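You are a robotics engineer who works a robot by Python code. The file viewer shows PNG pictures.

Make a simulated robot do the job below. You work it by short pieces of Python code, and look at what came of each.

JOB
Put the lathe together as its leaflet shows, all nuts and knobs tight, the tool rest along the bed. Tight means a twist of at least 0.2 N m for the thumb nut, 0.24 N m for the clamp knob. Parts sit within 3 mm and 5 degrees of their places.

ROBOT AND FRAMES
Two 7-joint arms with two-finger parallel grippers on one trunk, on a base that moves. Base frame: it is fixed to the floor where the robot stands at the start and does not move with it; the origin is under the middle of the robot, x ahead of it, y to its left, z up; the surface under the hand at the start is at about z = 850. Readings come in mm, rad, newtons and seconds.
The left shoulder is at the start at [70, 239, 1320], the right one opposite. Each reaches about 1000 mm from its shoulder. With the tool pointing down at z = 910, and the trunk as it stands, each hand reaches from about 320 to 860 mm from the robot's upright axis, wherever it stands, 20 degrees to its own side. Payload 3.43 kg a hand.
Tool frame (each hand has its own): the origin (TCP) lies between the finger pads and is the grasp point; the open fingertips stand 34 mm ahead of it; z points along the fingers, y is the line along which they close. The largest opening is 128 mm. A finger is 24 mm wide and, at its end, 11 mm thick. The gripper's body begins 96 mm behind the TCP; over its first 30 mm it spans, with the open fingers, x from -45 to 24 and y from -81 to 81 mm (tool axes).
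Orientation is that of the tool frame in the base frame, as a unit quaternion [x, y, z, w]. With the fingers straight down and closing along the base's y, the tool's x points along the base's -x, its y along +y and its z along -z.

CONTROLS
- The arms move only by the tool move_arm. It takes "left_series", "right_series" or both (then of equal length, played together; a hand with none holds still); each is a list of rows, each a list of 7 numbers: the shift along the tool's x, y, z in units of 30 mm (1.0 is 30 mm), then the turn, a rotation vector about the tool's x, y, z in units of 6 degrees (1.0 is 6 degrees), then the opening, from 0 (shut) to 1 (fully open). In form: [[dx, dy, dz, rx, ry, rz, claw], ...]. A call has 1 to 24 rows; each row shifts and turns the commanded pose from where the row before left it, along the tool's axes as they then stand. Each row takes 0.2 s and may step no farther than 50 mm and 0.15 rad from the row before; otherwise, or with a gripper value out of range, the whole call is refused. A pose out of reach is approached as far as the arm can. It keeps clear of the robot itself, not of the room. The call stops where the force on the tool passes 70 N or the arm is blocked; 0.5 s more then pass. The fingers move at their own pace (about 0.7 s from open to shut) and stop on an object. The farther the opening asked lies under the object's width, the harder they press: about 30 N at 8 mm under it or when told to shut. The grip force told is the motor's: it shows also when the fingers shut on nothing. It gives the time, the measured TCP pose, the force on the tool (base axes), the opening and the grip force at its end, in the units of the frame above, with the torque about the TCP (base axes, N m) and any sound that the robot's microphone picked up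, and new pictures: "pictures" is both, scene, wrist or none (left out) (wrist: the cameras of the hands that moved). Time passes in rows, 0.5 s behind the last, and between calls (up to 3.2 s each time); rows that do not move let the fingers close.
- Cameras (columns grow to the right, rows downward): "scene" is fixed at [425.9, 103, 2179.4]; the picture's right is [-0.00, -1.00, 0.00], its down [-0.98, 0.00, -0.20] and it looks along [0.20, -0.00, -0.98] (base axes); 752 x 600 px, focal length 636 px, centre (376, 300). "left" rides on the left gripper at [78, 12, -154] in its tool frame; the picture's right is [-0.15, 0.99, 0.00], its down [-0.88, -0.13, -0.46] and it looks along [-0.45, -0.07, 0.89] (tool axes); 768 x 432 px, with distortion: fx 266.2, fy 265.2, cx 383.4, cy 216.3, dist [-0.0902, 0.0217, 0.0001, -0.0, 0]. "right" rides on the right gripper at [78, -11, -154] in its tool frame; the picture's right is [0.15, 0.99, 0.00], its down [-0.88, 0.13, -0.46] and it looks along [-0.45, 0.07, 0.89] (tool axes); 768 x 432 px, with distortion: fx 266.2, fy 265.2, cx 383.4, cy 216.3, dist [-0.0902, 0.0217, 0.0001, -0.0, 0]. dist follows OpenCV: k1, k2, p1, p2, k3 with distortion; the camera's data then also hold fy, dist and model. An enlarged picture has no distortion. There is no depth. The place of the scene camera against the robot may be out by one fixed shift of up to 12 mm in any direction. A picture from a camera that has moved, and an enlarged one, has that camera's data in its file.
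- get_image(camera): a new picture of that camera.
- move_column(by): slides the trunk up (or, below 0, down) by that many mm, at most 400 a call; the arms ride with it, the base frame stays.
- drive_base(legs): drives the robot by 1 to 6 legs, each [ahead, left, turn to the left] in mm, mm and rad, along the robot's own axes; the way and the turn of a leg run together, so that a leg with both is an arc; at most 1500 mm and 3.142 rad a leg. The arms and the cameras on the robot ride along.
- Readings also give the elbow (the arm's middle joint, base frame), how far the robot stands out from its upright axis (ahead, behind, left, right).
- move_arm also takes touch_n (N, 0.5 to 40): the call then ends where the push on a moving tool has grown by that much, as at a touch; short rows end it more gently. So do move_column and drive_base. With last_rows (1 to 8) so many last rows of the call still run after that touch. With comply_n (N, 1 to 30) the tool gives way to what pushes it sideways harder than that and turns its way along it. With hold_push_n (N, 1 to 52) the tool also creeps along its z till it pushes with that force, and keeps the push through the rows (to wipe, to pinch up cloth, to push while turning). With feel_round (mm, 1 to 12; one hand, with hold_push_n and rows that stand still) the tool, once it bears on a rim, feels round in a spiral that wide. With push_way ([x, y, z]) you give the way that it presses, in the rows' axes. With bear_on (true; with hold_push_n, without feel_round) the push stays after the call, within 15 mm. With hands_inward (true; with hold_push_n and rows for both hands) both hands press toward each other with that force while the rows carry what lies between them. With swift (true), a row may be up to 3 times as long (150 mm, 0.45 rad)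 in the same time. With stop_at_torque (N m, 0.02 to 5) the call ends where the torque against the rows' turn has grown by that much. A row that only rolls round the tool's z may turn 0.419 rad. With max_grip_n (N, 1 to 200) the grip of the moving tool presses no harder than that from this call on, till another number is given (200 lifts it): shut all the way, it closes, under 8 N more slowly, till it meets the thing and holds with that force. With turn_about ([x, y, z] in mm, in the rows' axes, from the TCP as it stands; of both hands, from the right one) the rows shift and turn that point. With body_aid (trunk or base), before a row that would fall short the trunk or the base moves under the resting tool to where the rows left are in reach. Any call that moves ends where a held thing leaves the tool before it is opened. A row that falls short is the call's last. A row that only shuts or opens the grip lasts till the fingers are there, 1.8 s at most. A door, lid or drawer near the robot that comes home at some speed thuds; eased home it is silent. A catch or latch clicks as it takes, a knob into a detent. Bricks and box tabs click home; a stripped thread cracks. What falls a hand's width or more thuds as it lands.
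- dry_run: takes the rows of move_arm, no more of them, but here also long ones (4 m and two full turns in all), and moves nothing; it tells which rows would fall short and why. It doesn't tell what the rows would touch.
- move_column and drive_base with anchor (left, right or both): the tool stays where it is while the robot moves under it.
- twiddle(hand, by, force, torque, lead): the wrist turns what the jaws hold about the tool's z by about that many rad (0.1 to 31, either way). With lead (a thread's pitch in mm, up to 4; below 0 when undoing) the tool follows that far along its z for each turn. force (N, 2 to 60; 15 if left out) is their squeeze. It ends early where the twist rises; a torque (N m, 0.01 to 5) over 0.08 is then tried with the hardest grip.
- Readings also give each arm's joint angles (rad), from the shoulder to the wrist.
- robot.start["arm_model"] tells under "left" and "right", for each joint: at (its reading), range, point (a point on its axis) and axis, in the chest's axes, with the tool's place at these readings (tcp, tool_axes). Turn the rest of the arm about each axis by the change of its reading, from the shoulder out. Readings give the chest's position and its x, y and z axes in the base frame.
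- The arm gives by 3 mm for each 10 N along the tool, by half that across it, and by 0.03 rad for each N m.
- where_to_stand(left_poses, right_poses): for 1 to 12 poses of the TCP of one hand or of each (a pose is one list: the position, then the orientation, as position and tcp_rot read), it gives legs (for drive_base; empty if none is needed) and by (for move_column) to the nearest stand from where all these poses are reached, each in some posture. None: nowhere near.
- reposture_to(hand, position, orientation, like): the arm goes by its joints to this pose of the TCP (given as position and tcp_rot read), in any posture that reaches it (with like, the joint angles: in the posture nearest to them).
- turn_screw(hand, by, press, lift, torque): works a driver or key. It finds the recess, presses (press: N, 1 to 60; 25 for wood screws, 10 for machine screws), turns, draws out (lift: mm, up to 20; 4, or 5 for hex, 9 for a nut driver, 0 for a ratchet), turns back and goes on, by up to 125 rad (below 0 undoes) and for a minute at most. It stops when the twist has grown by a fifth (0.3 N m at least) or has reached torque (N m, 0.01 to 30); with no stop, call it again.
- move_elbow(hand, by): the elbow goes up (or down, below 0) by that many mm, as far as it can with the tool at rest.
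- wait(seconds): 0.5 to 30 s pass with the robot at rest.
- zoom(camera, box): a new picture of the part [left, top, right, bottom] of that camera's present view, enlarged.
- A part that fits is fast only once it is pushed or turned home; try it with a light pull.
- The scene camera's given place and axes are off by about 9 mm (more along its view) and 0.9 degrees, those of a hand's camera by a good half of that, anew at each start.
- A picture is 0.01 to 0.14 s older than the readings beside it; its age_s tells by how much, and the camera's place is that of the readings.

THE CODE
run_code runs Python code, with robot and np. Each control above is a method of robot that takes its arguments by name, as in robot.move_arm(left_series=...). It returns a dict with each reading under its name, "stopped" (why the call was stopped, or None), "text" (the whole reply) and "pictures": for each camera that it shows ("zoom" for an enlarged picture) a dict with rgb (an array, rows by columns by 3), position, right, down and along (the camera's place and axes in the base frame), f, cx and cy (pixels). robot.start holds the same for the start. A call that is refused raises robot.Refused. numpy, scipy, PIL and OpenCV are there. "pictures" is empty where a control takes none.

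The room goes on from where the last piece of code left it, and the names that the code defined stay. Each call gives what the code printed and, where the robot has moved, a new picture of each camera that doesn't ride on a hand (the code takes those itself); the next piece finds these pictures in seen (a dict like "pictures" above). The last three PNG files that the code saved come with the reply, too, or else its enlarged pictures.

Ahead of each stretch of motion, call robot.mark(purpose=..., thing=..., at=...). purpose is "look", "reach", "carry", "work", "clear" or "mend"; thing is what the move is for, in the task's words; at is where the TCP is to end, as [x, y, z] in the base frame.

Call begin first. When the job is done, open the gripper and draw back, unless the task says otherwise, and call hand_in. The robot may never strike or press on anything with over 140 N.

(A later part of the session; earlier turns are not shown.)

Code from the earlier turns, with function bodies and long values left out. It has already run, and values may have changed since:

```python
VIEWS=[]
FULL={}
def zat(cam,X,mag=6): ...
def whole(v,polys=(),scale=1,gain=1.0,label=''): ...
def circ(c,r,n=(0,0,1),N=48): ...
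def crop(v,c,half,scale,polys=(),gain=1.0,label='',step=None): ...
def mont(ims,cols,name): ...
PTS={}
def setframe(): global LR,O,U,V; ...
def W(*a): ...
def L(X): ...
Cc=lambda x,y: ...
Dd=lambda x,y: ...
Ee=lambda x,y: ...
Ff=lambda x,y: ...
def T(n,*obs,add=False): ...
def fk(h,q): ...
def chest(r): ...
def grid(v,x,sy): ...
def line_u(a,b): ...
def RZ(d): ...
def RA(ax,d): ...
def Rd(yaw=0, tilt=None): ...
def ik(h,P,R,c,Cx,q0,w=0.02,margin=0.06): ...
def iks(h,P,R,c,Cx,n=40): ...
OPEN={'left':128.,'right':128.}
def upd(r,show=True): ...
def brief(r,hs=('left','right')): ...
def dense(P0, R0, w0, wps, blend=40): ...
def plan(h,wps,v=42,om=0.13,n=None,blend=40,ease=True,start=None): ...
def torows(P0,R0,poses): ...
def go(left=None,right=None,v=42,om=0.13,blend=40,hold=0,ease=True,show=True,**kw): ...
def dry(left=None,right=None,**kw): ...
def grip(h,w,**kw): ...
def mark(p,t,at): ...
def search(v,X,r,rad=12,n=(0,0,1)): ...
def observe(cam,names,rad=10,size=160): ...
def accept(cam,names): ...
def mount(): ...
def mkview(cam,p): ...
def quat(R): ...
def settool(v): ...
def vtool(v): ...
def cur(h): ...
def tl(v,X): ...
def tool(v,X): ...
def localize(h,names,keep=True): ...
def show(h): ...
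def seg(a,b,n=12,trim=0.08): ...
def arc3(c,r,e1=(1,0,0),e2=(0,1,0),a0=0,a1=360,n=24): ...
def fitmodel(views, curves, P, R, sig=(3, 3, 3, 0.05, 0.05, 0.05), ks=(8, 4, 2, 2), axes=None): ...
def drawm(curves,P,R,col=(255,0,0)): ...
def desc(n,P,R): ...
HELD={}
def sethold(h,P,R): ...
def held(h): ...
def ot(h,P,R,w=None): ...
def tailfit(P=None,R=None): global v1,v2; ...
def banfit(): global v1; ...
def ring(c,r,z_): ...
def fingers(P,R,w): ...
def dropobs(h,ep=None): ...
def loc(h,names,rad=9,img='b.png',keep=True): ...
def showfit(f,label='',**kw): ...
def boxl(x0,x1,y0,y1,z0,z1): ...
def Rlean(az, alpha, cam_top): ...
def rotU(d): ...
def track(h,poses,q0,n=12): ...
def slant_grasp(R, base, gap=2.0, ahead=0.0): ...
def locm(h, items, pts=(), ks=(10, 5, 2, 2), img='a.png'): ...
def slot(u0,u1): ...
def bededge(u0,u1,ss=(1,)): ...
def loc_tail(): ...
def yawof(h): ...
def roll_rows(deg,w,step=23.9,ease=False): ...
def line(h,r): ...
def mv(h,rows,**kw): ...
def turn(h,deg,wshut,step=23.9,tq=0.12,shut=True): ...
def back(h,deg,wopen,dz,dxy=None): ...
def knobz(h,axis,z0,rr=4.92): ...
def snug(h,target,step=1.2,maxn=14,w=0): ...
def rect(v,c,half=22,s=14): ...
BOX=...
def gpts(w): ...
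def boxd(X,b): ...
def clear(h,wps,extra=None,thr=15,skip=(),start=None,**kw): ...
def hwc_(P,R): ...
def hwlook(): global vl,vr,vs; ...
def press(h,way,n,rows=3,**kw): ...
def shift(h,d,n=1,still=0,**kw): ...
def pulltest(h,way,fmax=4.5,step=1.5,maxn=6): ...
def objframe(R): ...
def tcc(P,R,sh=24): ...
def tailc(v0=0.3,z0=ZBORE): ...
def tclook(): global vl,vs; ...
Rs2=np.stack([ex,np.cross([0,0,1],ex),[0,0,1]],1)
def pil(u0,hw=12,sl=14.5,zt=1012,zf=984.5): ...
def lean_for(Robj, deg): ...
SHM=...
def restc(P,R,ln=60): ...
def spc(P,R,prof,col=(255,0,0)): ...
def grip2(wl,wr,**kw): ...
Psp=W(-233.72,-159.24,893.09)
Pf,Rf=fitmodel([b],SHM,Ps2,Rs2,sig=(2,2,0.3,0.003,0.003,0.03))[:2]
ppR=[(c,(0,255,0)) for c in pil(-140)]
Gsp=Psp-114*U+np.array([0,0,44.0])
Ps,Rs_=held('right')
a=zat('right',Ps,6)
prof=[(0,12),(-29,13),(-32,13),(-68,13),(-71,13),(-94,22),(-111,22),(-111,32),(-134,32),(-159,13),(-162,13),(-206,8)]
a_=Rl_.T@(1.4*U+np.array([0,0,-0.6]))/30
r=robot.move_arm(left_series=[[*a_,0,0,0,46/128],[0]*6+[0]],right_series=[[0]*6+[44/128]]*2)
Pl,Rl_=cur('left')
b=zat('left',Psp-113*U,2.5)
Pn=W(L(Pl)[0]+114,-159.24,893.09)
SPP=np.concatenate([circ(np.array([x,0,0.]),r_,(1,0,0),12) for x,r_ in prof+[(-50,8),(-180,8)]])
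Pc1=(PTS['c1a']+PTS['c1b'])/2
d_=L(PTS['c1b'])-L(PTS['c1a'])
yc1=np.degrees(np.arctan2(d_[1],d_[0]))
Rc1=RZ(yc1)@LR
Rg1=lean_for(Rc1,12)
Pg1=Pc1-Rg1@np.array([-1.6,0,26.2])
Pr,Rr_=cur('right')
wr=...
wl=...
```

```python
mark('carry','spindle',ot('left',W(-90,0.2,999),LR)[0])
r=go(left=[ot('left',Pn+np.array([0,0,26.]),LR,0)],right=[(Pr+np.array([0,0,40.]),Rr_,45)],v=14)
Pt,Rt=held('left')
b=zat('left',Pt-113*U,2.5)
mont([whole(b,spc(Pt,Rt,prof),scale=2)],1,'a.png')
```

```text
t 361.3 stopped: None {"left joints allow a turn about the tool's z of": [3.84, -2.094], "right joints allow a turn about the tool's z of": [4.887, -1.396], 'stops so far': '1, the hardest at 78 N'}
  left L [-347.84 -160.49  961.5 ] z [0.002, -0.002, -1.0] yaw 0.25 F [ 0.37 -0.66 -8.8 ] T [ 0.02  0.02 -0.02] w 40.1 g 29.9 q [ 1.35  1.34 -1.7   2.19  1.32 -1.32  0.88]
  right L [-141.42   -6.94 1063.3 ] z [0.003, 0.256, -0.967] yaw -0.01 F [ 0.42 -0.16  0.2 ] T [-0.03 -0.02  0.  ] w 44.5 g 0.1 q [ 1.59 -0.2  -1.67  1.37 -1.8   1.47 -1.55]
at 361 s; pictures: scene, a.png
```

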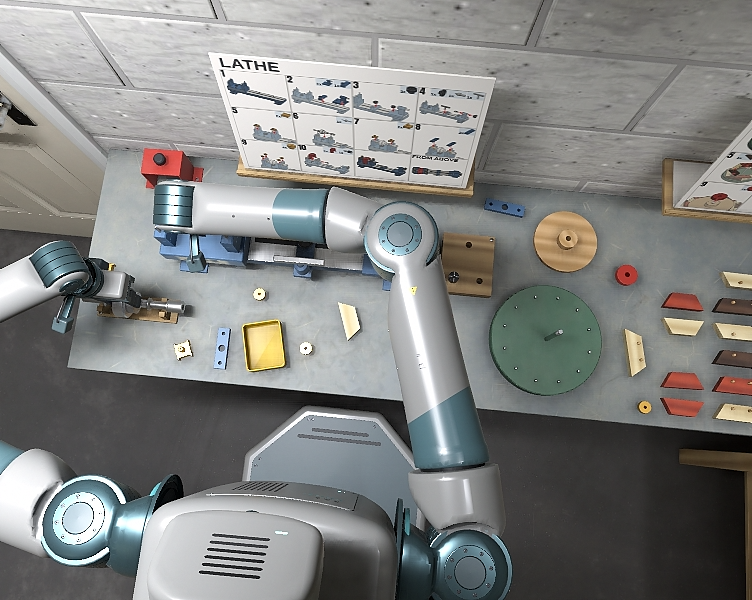

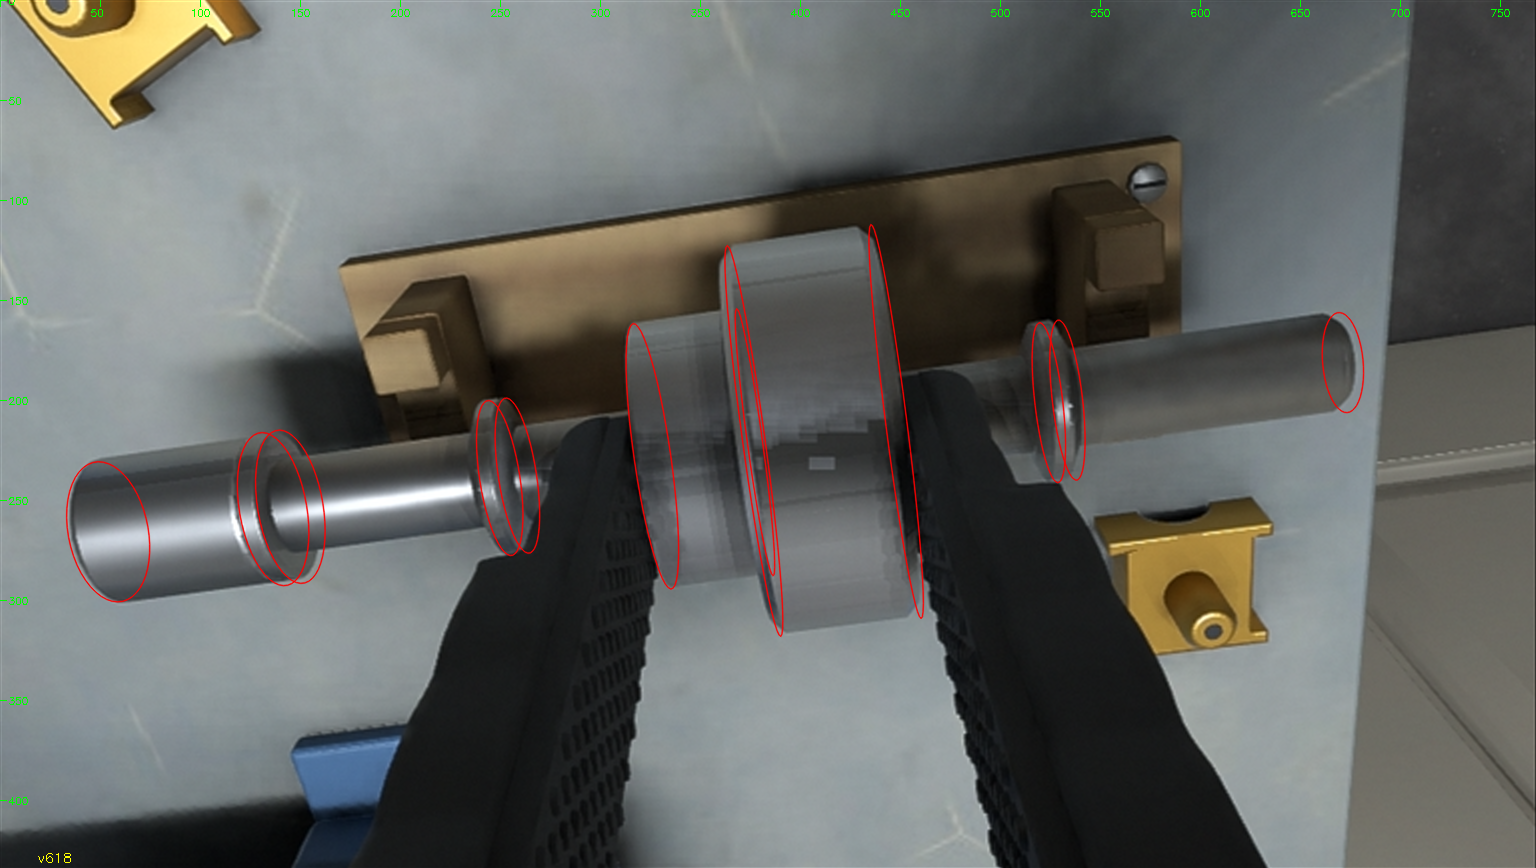

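```python
wr=[(W(-135,-8,1098),Rr_,46),(W(100,-40,1105),lean_for(LR,14),60),(W(415,0,1090),Rg1,90),(Pg1-Rg1[:,2]*75,Rg1,102),(Pg1-Rg1[:,2]*35,Rg1,102)]
wl=[ot('left',W(-230,-155,985),LR,0),ot('left',W(-200,-125,1058),LR,0),ot('left',W(-110,-35,1072),LR,0),ot('left',W(-90,0.2,1064),LR,0),ot('left',W(-90,0.2,1025),LR,0)]
clear('left',wl,extra=SPP); clear('right',wr)
r=go(left=wl,right=wr,v=38)
loc('left',['n1','sRF','sLF','us1','sLB','sRB'])
Pt,Rt=held('left'); print(L(Pt),LR.T@Rt)
loc('right',['c1a','c1b','wd','hole'],img='c.png')
shl=drawm(SHM,W(-270,0,998.8),LR,(0,255,0))+drawm(SHM,W(-140,0,998.8),LR,(0,255,0))
b=zat('left',Pt-113*U,2.5); c=zat('right',Pc1,3)
CAPM=[seg((-43,-12,0),(43,-12,0)),seg((-43,12,0),(43,12,0)),seg((-43,-12,0),(-43,12,0)),seg((43,-12,0),(43,12,0)),arc3((-31,0,0),3.7),arc3((31,0,0),3.7),arc3((0,0,0),7)]
mont([whole(b,spc(Pt,Rt,prof)+shl,scale=1.6),whole(c,drawm(CAPM,Pc1,Rc1),scale=1.6,gain=1.5)],1,'a.png')
```

```text
clearance [(('part', 'cradle'), (-13.8, [-348.0, -159.0, 966.0])), (('part', 'pL'), (5.0, [-204.0, 0.0, 1070.0])), (('part', 'pR'), (5.0, [-204.0, 0.0, 1070.0])), (('part', 'sLF'), (6.8, [-245.0, -56.0, 1113.0]))]
clearance []
t 367.4 stopped: None {"left joints allow a turn about the tool's z of": [3.84, -1.92], "right joints allow a turn about the tool's z of": [5.411, -0.698], 'stops so far': '1, the hardest at 78 N'}
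  left L [-204.31   -1.67 1069.2 ] z [-0.002, 0.004, -1.0] yaw 0.14 F [ 0.4   0.04 -8.3 ] T [-0.    0.04  0.  ] w 40.1 g 30.1 q [ 1.54  0.87 -1.57  1.87  1.54 -1.55  1.  ]
  right L [411.8  127.35 920.2 ] z [0.027, 0.207, -0.978] yaw -7.66 F [ 0.53 -0.25 -0.5 ] T [-0.03  0.03  0.  ] w 101.5 g 0.1 q [ 1.39  0.76 -1.74  1.43 -1.84  1.13 -2.25]
loc left ('n1', 'sRF', 'sLF', 'us1', 'sLB') chi2 2.0 [-0.23  0.5   0.45  0.01 -0.63  0.11]
left at [-203.56   -0.91 1068.83] z [-0.0023, 0.003, -1.0] yaw 0.12
[ -89.72   -0.99 1023.9 ] [[ 1.  0.  0.]
 [-0.  1. -0.]
 [-0.  0.  1.]]
loc right ('c1a', 'wd') chi2 7.4 [ 0.5   1.68 -0.14 -1.36  0.51 -0.06]
right at [411.49 125.86 920.42] z [0.0267, 0.2038, -0.9787] yaw -7.65
at 367 s; pictures: scene, b.png, c.png, a.png
```

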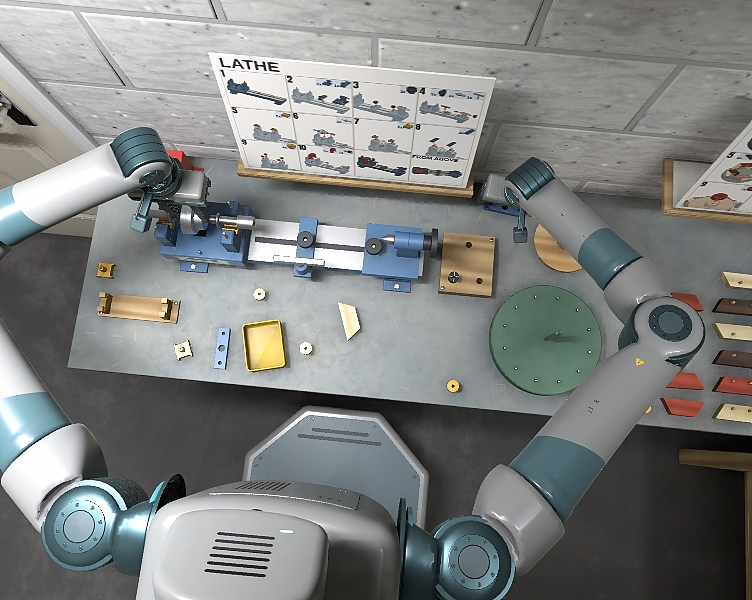

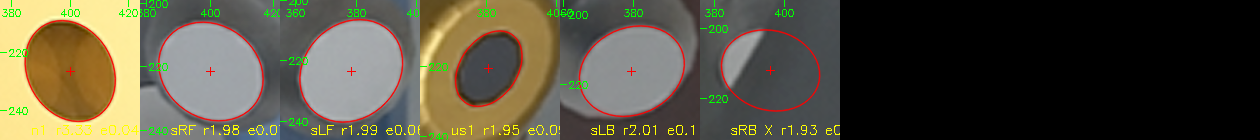

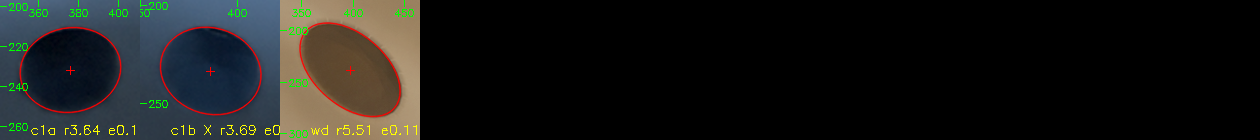

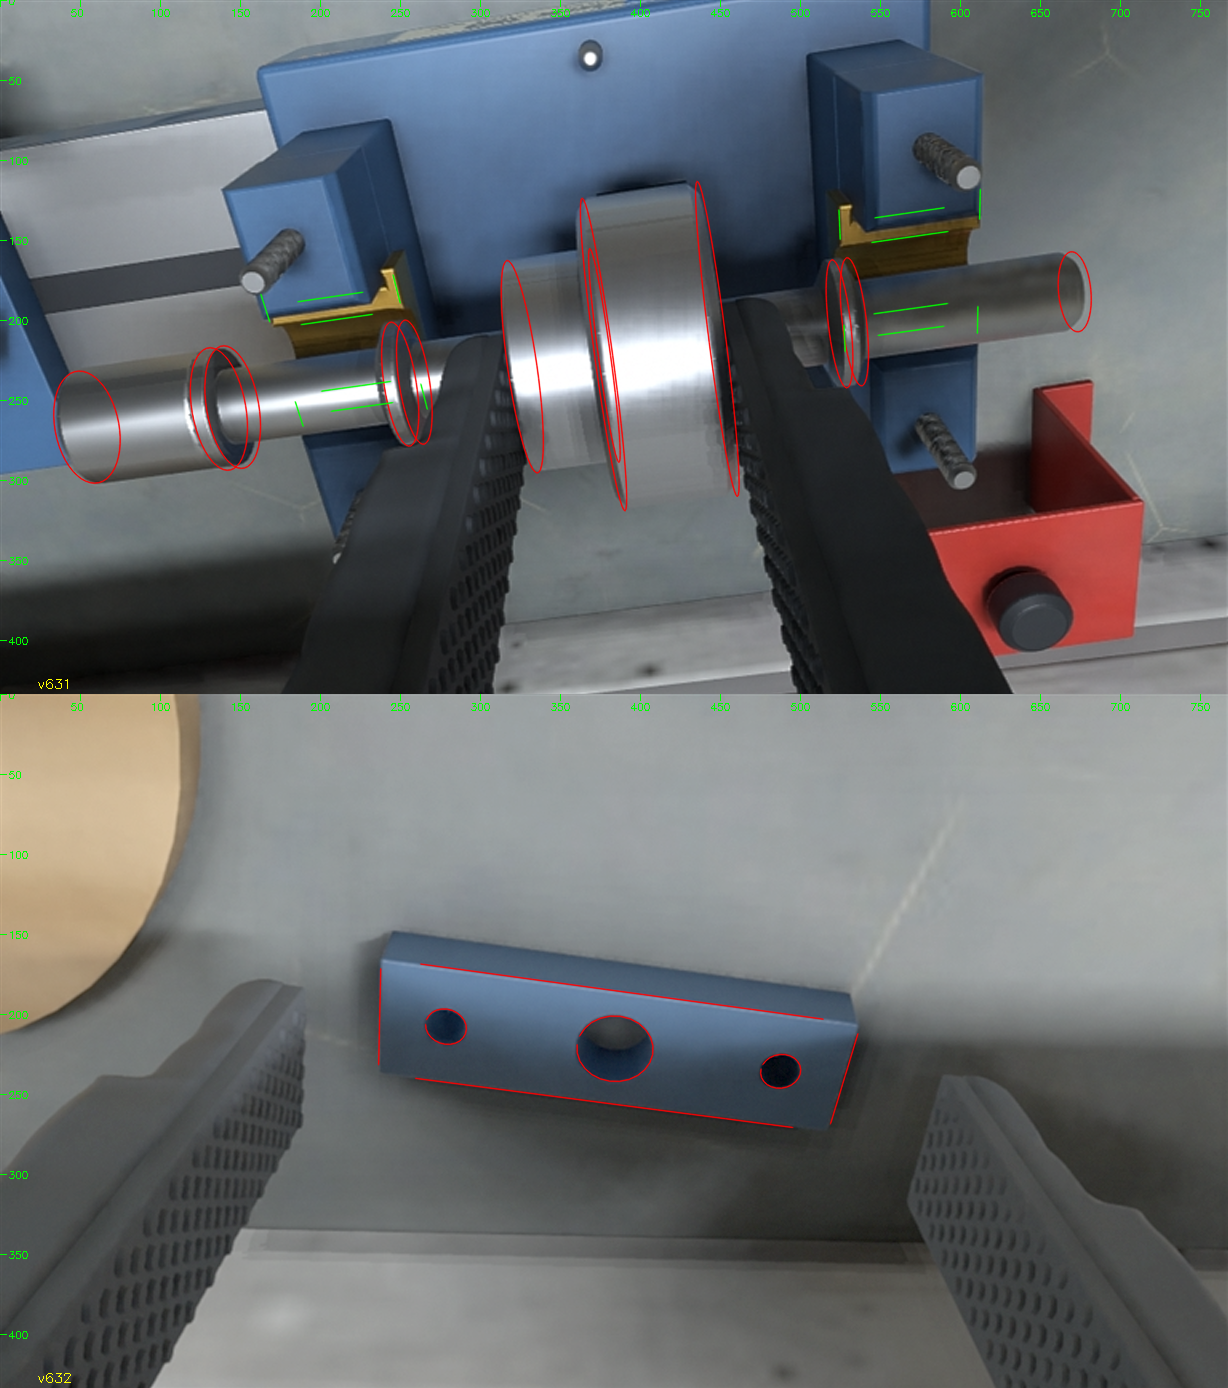

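```python
wl=[ot('left',W(-90,0.1,1018),LR,0),ot('left',W(-90,0.1,997.0),LR,0)]
wr=[(Pg1+np.array([0,0,0.3]),Rg1,100)]
r=go(left=wl,right=wr,v=4.5,blend=3,touch_n=8)
loc('left',['n1','sRF','sLF','us1','sLB'])
Pt,Rt=held('left'); print(L(Pt))
loc('right',['c1a','c1b','wd'],img='c.png')
b=zat('left',Pt-113*U,2.5); c=zat('right',Pc1,3)
mont([whole(b,spc(Pt,Rt,prof)+shl,scale=1.6),whole(c,drawm(CAPM,Pc1,Rc1),scale=1.6,gain=1.5)],1,'a.png')
print(L(Pg1))
```

```text
t 370.1 stopped: None {"left joints allow a turn about the tool's z of": [3.84, -1.92], "right joints allow a turn about the tool's z of": [5.934, -0.698], 'stops so far': '1, the hardest at 78 N'}
  left L [-203.42   -0.57 1044.  ] z [0.002, -0.006, -1.0] yaw 0.25 F [ 0.36  0.44 -5.  ] T [ 0.03 -0.04  0.02] w 40.1 g 30.3 q [ 1.5   0.86 -1.58  1.85  1.51 -1.52  0.99]
  right L [411.06 132.5  885.4 ] z [0.025, 0.209, -0.978] yaw -7.67 F [ 0.99  0.1  -0.5 ] T [-0.03 -0.02  0.05] w 99.4 g 0.0 q [ 1.34  0.72 -1.74  1.35 -1.85  1.07 -2.27]
loc left ('n1', 'sRF', 'sLF', 'us1', 'sLB') chi2 3.4 [ 0.59  0.15 -0.72  0.53  0.35 -0.68]
left at [-203.79    0.74 1043.5 ] z [0.001, -0.0057, -1.0] yaw 0.16
[-89.8    0.35 998.96]
loc right ('wd',) chi2 3.4 [ 0.31  0.88 -0.83 -0.94  0.06 -0.29]
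right at [412.25 132.16 885.58] z [0.0256, 0.2074, -0.9779] yaw -7.68
[413.05 132.6  885.54]
at 370 s; pictures: scene, b.png, c.png, a.png
```

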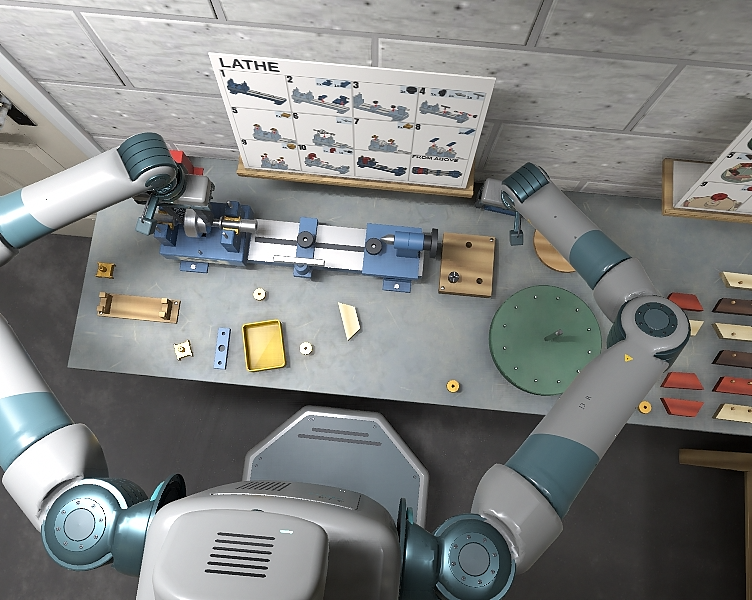

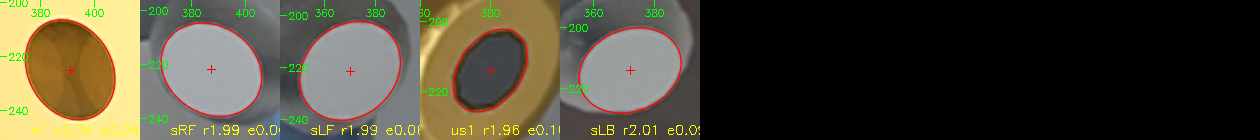

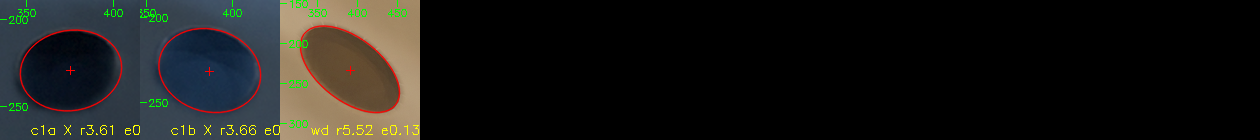

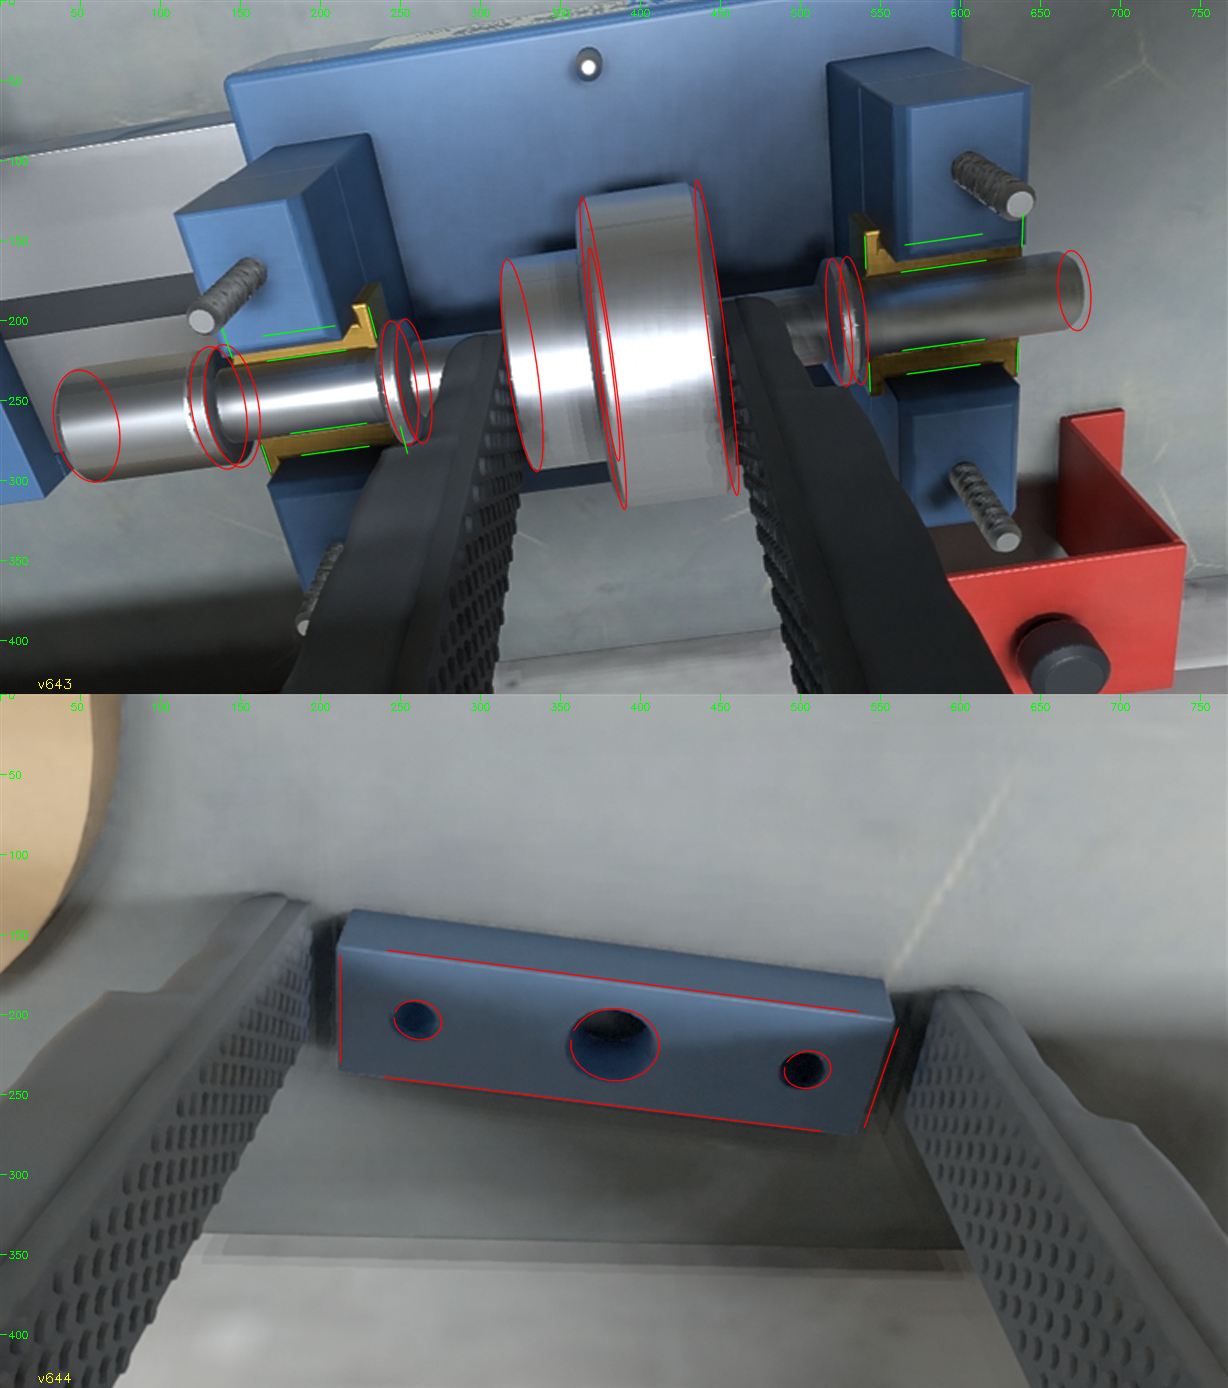

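```python
Rl_=cur('left')[1]; a_=Rl_.T@np.array([0,0,-1.4])/30
Rr_=cur('right')[1]; b_=Rr_.T@(1.2*U)/30
mark('clear','spindle',cur('left')[0]+np.array([0,0,60.]))
r=robot.move_arm(left_series=[[*a_,0,0,0,0],[0]*6+[51/128]],right_series=[[*b_,0,0,0,93/128],[0]*6+[0]])
OPEN['left']=51; OPEN['right']=0; upd(r,False); line('left',r); line('right',r)
c=zat('right',Pc1,3.5)
Pf,Rf=fitmodel([c],CAPM,Pc1,Rc1,sig=(2,2,1,0.002,0.002,0.03),ks=(8,4,2))[:2]
sethold('right',Pf,Rf); print(L(Pf),HELD['right'])
for k in ('c1a','c1b'): PTS.pop(k)
BOX['spin']=(-296,-90,-13,13,986,1012); BOX['pul']=(-224,-184,-32,32,967,1031)
vu1=zat('scene',PTS['us1'],6); vu2=zat('scene',PTS['us2'],6)
l1=zat('left',PTS['us1']-np.array([0,0,12.]),6)
VI={v['id']:v for v in VIEWS}
mont([whole(c,drawm(CAPM,Pf,Rf),gain=1.5),whole(l1),crop(vu1,(376,300),(128,72),3),crop(vu2,(376,300),(128,72),3)],2,'a.png')
print(L(PTS['us1']),L(PTS['us2']))
print([np.round(c_[[0,-1]],1).tolist() for c_ in SHM])
```

```text
t 371.4 yaw 0.3 L [-202.76    1.72 1041.7 ] F [1.27 0.33 0.1 ] Tz -0.02 w 50.7 g 0  
   t 371.4 yaw -7.4 L [413.83 132.89 886.5 ] F [-0.25  1.38  0.1 ] Tz 0.02 w 85.3 g 30  
  fit dx [ 1.02  1.88 -0.44] drot(deg) [0.01 0.02 0.18] med err 0.27
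[415.23 141.28 859.8 ] (array([-2.79, -0.04, 27.43]), array([[-0.  , -0.98, -0.21],
       [-1.  ,  0.  ,  0.  ],
       [-0.  ,  0.21, -0.98]]))
[-433.04  -86.19  879.06] [-238.2  -240.21  879.07]
Traceback (most recent call last):
  File "code131", line 16, in <module>
    print([np.round(c_[[0,-1]],1).tolist() for c_ in SHM])
                    ~~^^^^^^^^
TypeError: tuple indices must be integers or slices, not list
at 371 s; pictures: scene, a.png
```

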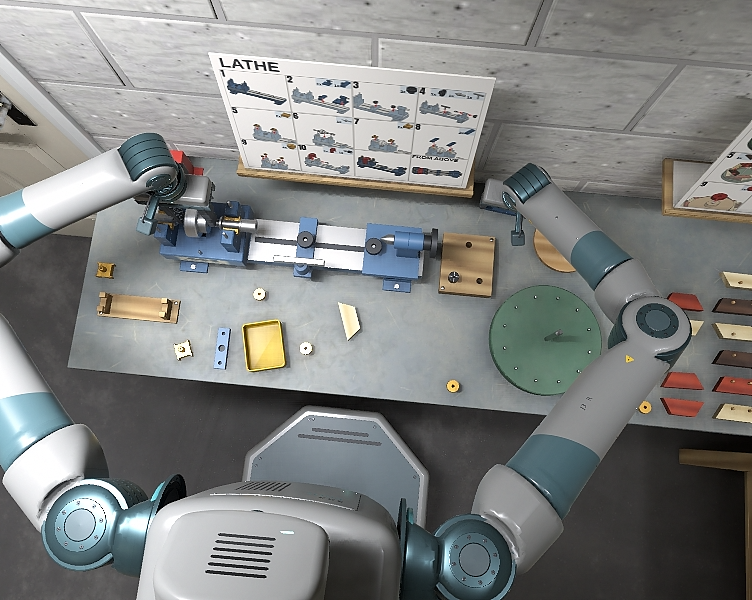

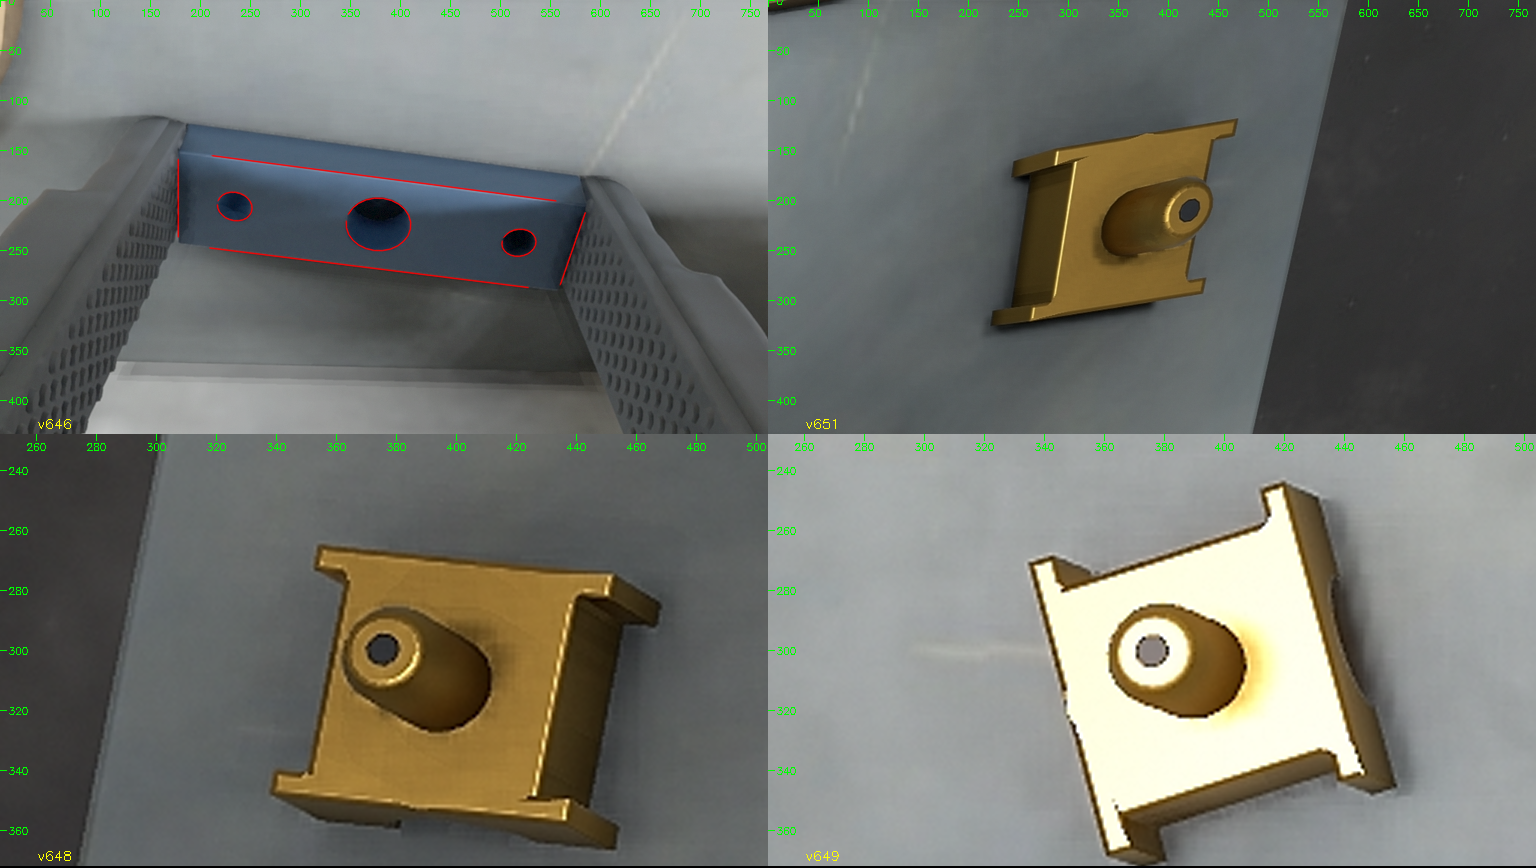

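```python
USM=[seg((15.25,-18,0),(15.25,18,0)),seg((-15.25,-18,0),(-15.25,18,0)),seg((-12,14,0),(12,14,0)),seg((-12,-14,0),(12,-14,0)),arc3((0,0,16.4),2.0)]
def uso(P,R,col=(255,0,0)):
    o=np.array([(15.25,18),(12.5,18),(12.5,14),(-12.5,14),(-12.5,18),(-15.25,18),(-15.25,-18),(-12.5,-18),(-12.5,-14),(12.5,-14),(12.5,-18),(15.25,-18),(15.25,18)])
    return [(np.c_[o,np.zeros(len(o))]@R.T+P,col),(circ(P,6,R[:,2]),(0,255,0)),(circ(P+R[:,2]*16.4,2,R[:,2]),(0,255,0)),(circ(P+R[:,2]*15.4,5,R[:,2]),(0,255,0))]
z16=np.array([0,0,16.4])
Pu1,Ru1=fitmodel([vu1,VI[615]],USM,PTS['us1']-z16,RZ(90)@LR,sig=(.5,.5,.5,.001,.001,.1),ks=(5,3,2))[:2]
Pu2,Ru2=fitmodel([vu2],USM,PTS['us2']-z16,RZ(21)@LR,sig=(.5,.5,.3,.001,.001,.1),ks=(5,3,2))[:2]
def yo(R): M=LR.T@R; return np.degrees(np.arctan2(M[1,0],M[0,0]))
print(L(Pu1),yo(Ru1),L(Pu2),yo(Ru2))
mont([crop(VI[615],(610,315),(96,54),4,uso(Pu1,Ru1)),whole(l1,uso(Pu1,Ru1)),crop(vu1,(386,310),(128,72),3,uso(Pu1,Ru1)),crop(vu2,(386,310),(128,72),3,uso(Pu2,Ru2))],2,'a.png')
```

```text
fit dx [ 0.08  0.26 -0.67] drot(deg) [-0.01  0.   -0.09] med err 0.46
  fit dx [-0.03  0.05 -0.07] drot(deg) [-0.01 -0.01  2.98] med err 0.91
[-433.31  -86.11  861.99] 89.90916919076416 [-238.24 -240.17  862.6 ] 23.98080051441668
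at 371 s; pictures: a.png
```

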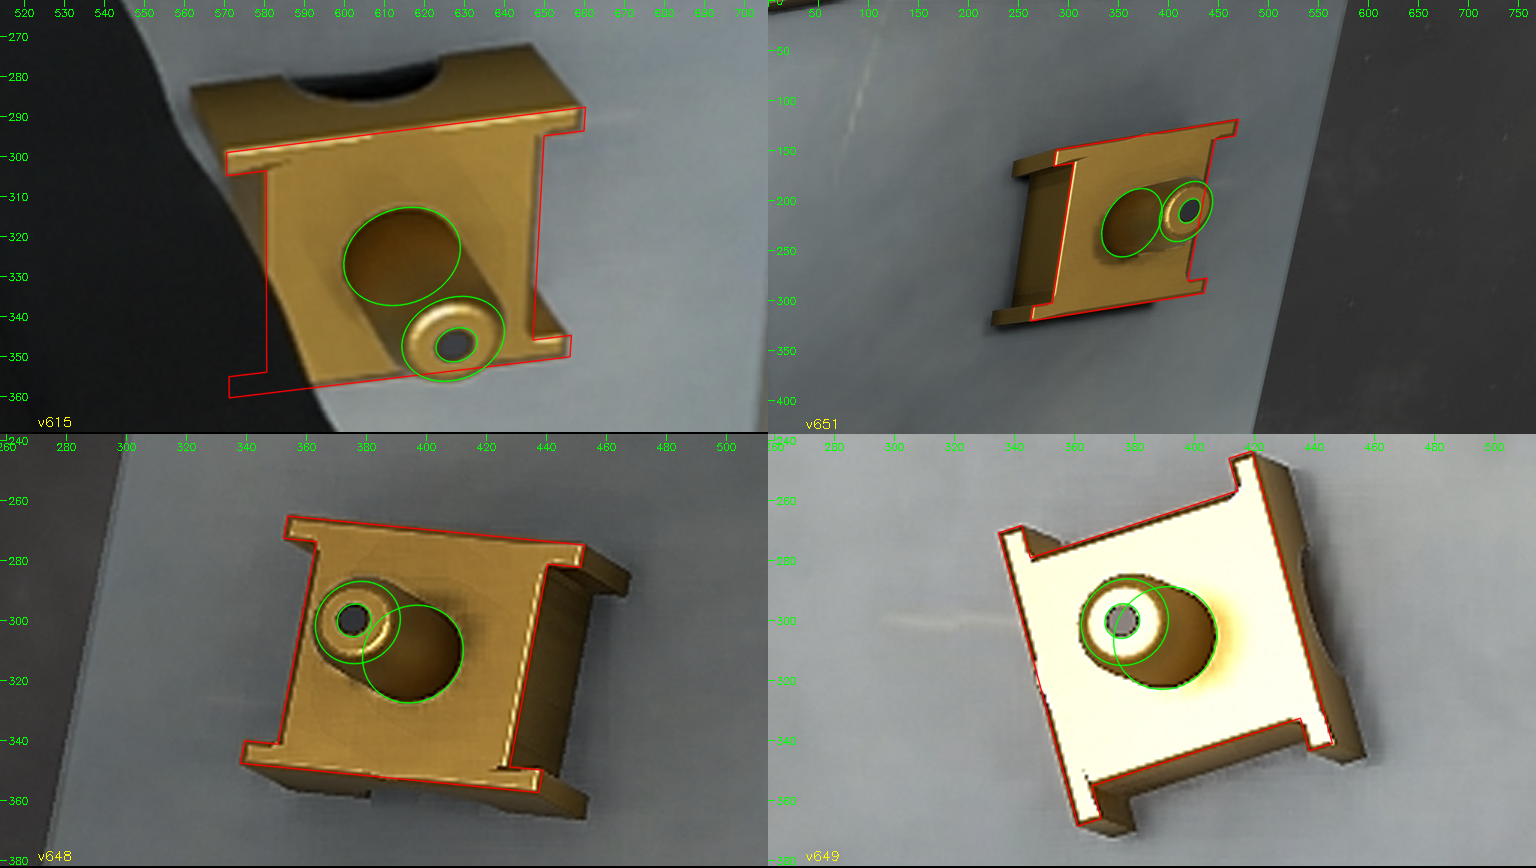

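```python
Pl,Rl_=cur('left')
Pu1=W(-433.2,-86.15,862.4)
Gu1=Pu1+np.array([0,0,36.6]); Ry=Rd(90)
wl=[(Pl+np.array([0,0,52.]),Rl_,50),(W(-330,-55,1098),Rd(35),36),(Gu1+np.array([0,0,100.]),Ry,28),(Gu1+np.array([0,0,26.]),Ry,28)]
clear('left',wl+[(Gu1,Ry,28)]); dry(left=wl+[(Gu1,Ry,28)])
mark('reach','upper shell',Gu1)
r=go(left=wl)
loc('left',['us1','gh','us2'])
a=zat('left',Pu1,6)
Pf1,Rf1=fitmodel([a],USM,Pu1,Ru1,sig=(1.5,1.5,.3,.001,.001,.03),ks=(8,4,2))[:2]
print(L(Pf1),yo(Rf1))
mont([whole(a,uso(Pf1,Rf1)),whole(FULL['left'])],2,'a.png')
```

```text
clearance [(('finger', 'spin'), (-0.7, [-203.0, 1.0, 1045.0])), (('finger', 'pul'), (4.4, [-203.0, 1.0, 1061.0])), (('finger', 'pR'), (14.6, [-203.0, 1.0, 1045.0]))]
every row is in reach
t 375.2 stopped: None {"left joints allow a turn about the tool's z of": [5.061, -0.873], 'stops so far': '1, the hardest at 78 N'}
  left L [-433.84  -87.25  925.1 ] z [0.004, 0.002, -1.0] yaw 90.31 F [-0.16  0.59  0.2 ] T [-0.01  0.03  0.  ] w 28.8 g 0.0 q [ 1.32  1.3  -1.7   1.8   1.41 -1.22  2.11]
loc left ('us1', 'gh') chi2 6.6 [ 0.62  0.62 -0.52  0.82 -0.11 -1.19]
left at [-434.23  -86.8   924.1 ] z [0.0029, 0.0003, -1.0] yaw 90.17
  fit dx [ 0.06  1.24 -3.17] drot(deg) [0.01 0.   0.13] med err 0.17
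[-434.44  -86.09  859.23] 90.03735369916271
at 375 s; pictures: scene, b.png, a.png
```

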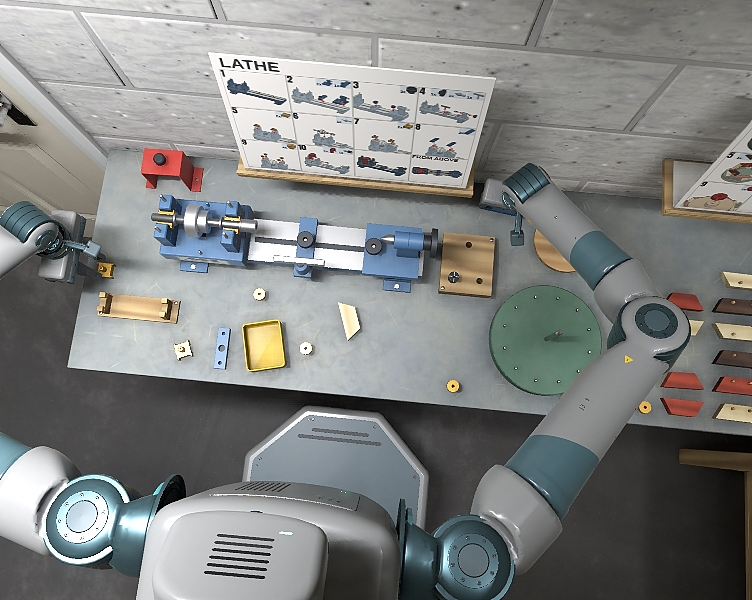

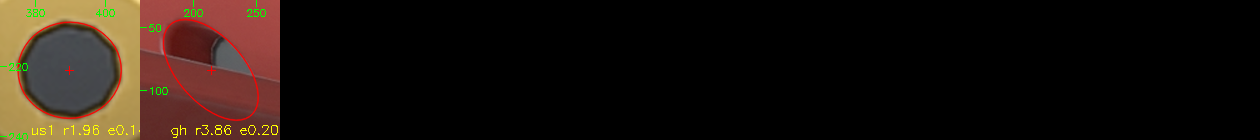

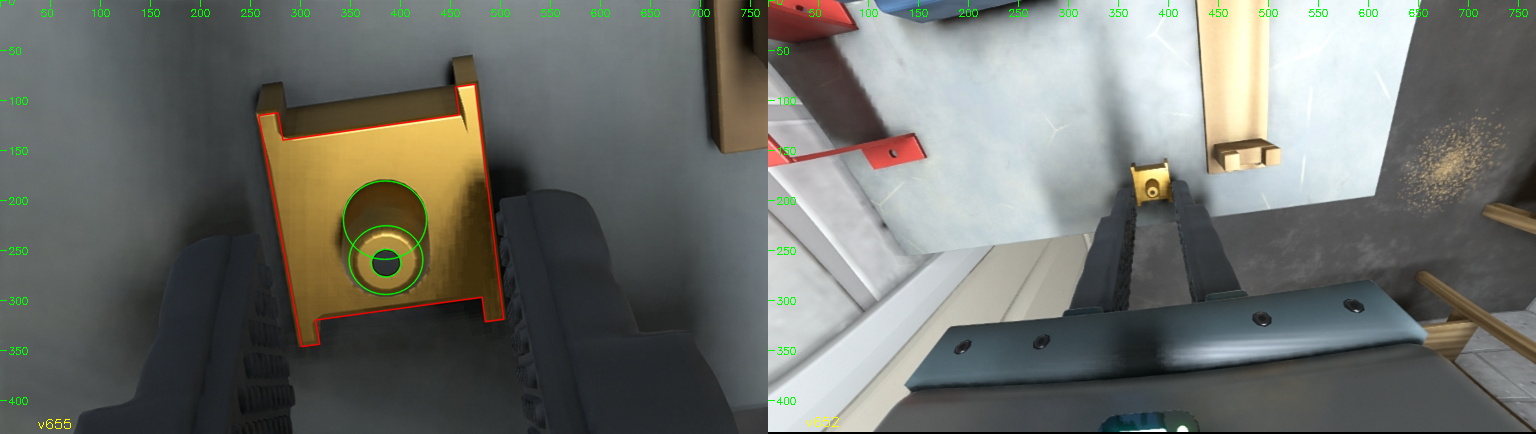

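```python
r=go(left=[(Gu1,Ry,22)],v=10)
grip('left',0)
USM=[seg((15.05,-18,0),(15.05,18,0)),seg((-15.05,-18,0),(-15.05,18,0)),seg((-12,13.85,0),(12,13.85,0)),seg((-12,-13.85,0),(12,-13.85,0)),arc3((0,0,16.4),1.95)]
USH=[seg((15.05,-18,0),(15.05,-8,0)),seg((-15.05,-18,0),(-15.05,-8,0)),seg((15.05,8,0),(15.05,18,0)),seg((-15.05,8,0),(-15.05,18,0))]
a=zat('left',Pu1,6)
mont([whole(a,uso(Pu1,Ru1),scale=2)],1,'a.png'); show('left')
```

```text
t 376.6 stopped: None {"left joints allow a turn about the tool's z of": [5.061, -0.873], 'stops so far': '1, the hardest at 78 N'}
  left L [-433.44  -85.3   899.5 ] z [-0.004, -0.002, -1.0] yaw 90.07 F [-0.55  0.45 -0.1 ] T [ 0.02  0.01 -0.01] w 21.8 g 0.1 q [ 1.27  1.27 -1.71  1.77  1.38 -1.18  2.12]
t 377.2 stopped: None {"left joints allow a turn about the tool's z of": [5.061, -0.873], 'stops so far': '1, the hardest at 78 N'}
  left L [-434.15  -86.28  898.2 ] z [-0.003, 0.005, -1.0] yaw 90.14 F [1.18 0.22 0.6 ] T [-0.04 -0.   -0.02] w 10.9 g 29.9 q [ 1.27  1.28 -1.71  1.78  1.38 -1.17  2.12]
left at [-433.98  -86.66  898.76] z [-0.0045, 0.0049, -1.0] yaw 90.08
at 377 s; pictures: scene, a.png
```

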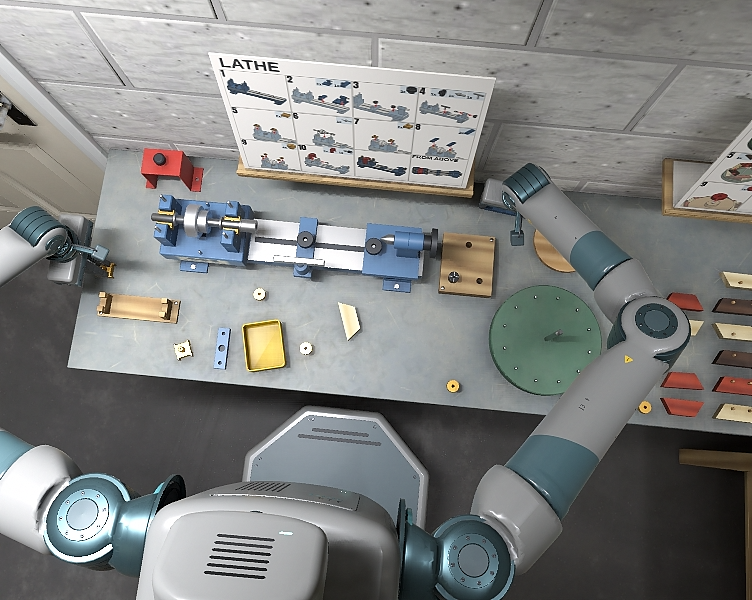

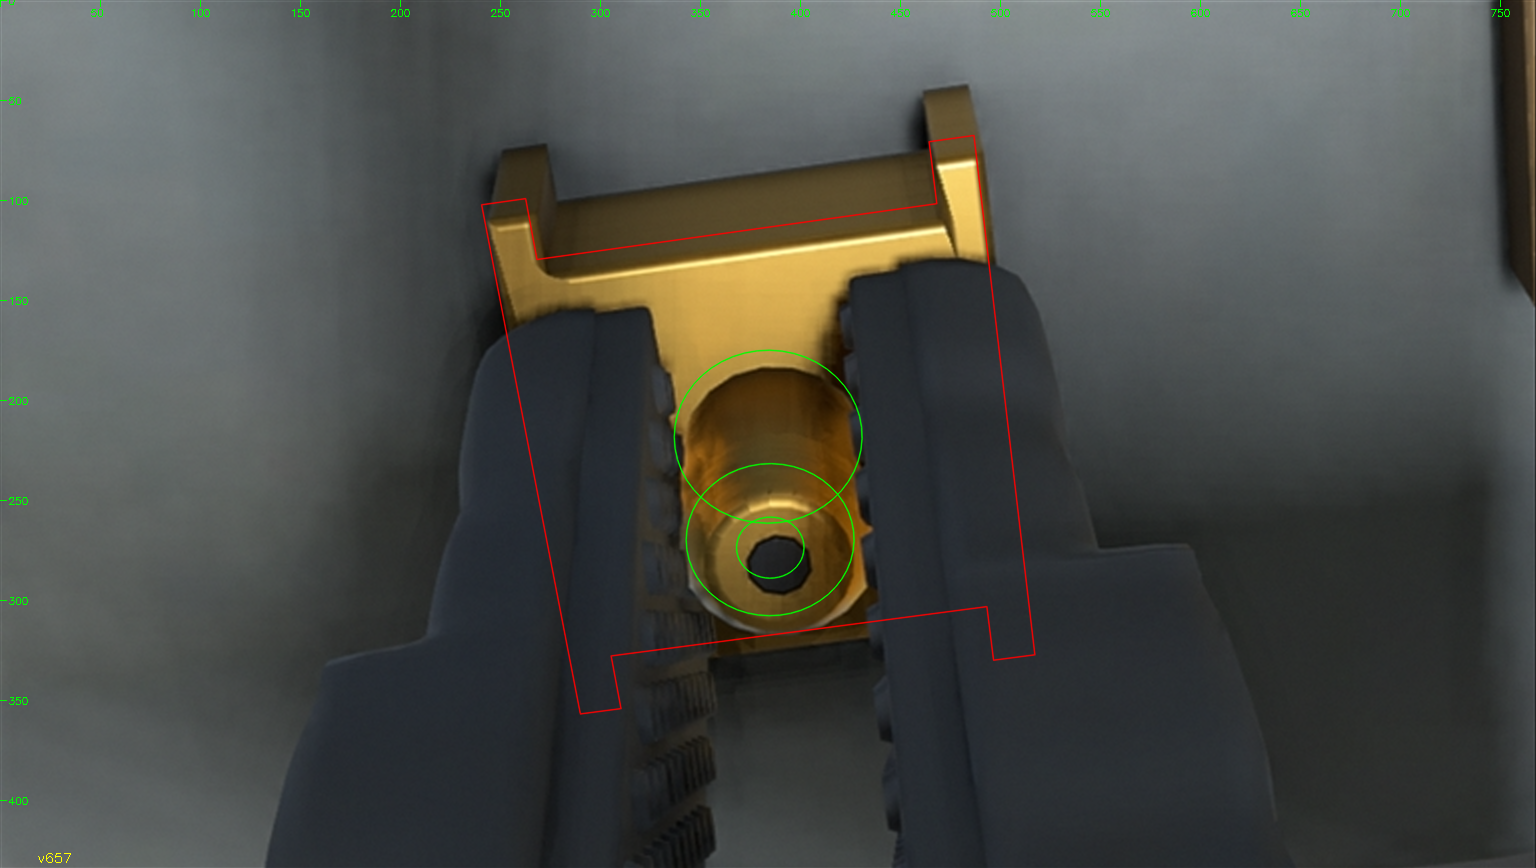

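```python
USH=[seg((-11,-13.85,0),(11,-13.85,0)),seg((15.05,-18,0),(15.05,-12,0),6),seg((-15.05,-18,0),(-15.05,-12,0),6),seg((12.5,-17.85,0),(15,-17.85,0),4),seg((-12.5,-17.85,0),(-15,-17.85,0),4),arc3((0,0,16.4),1.95),seg((-11,-13.85,-14),(11,-13.85,-14))]
P0=Pu1-1.2*U-0.4*V
Pf,Rf=fitmodel([a],USH,P0,Ru1,sig=(1.5,1.5,.02,.0003,.0003,.03),ks=(5,3,2))[:2]
print(L(Pf),yo(Rf)); sethold('left',Pf,Rf); print(HELD['left'])
mont([whole(a,drawm(USH,Pf,Rf),scale=1.5)],1,'c.png')
PTS.pop('us1')
USP=np.array([[x,y,z_] for x in (-15,0,15) for y in (-18,0,18) for z_ in (0,-14)],float)
Pl,Rl_=cur('left')
wl=[(Pl+np.array([0,0,60.]),Rl_,0),ot('left',W(-385,-60,1040),RZ(55)@LR,0),ot('left',W(-300,-10,1078),RZ(5)@LR,0),ot('left',W(-270,0.2,1070),LR,0),ot('left',W(-270,0.2,1032),LR,0)]
clear('left',wl,extra=USP); dry(left=wl)
```

```text
fit dx [ 0.1   0.08 -0.  ] drot(deg) [ 0.   -0.    0.41] med err 0.53
[-434.48  -86.45  862.4 ] 90.31417732964056
(array([-0.33, -0.03, 36.36]), array([[-0., -1., -0.],
       [-1.,  0., -0.],
       [ 0.,  0., -1.]]))
clearance [(('part', 'table'), (4.0, [-434.0, -87.0, 903.0])), (('part', 'pL'), (6.0, [-270.0, -0.0, 1068.0])), (('part', 'spin'), (6.0, [-270.0, -0.0, 1068.0])), (('part', 'sLB'), (9.8, [-270.0, -0.0, 1085.0])), (('part', 'sLF'), (10.2, [-270.0, -0.0, 1068.0]))]
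every row is in reach
at 377 s; pictures: scene, c.png
```

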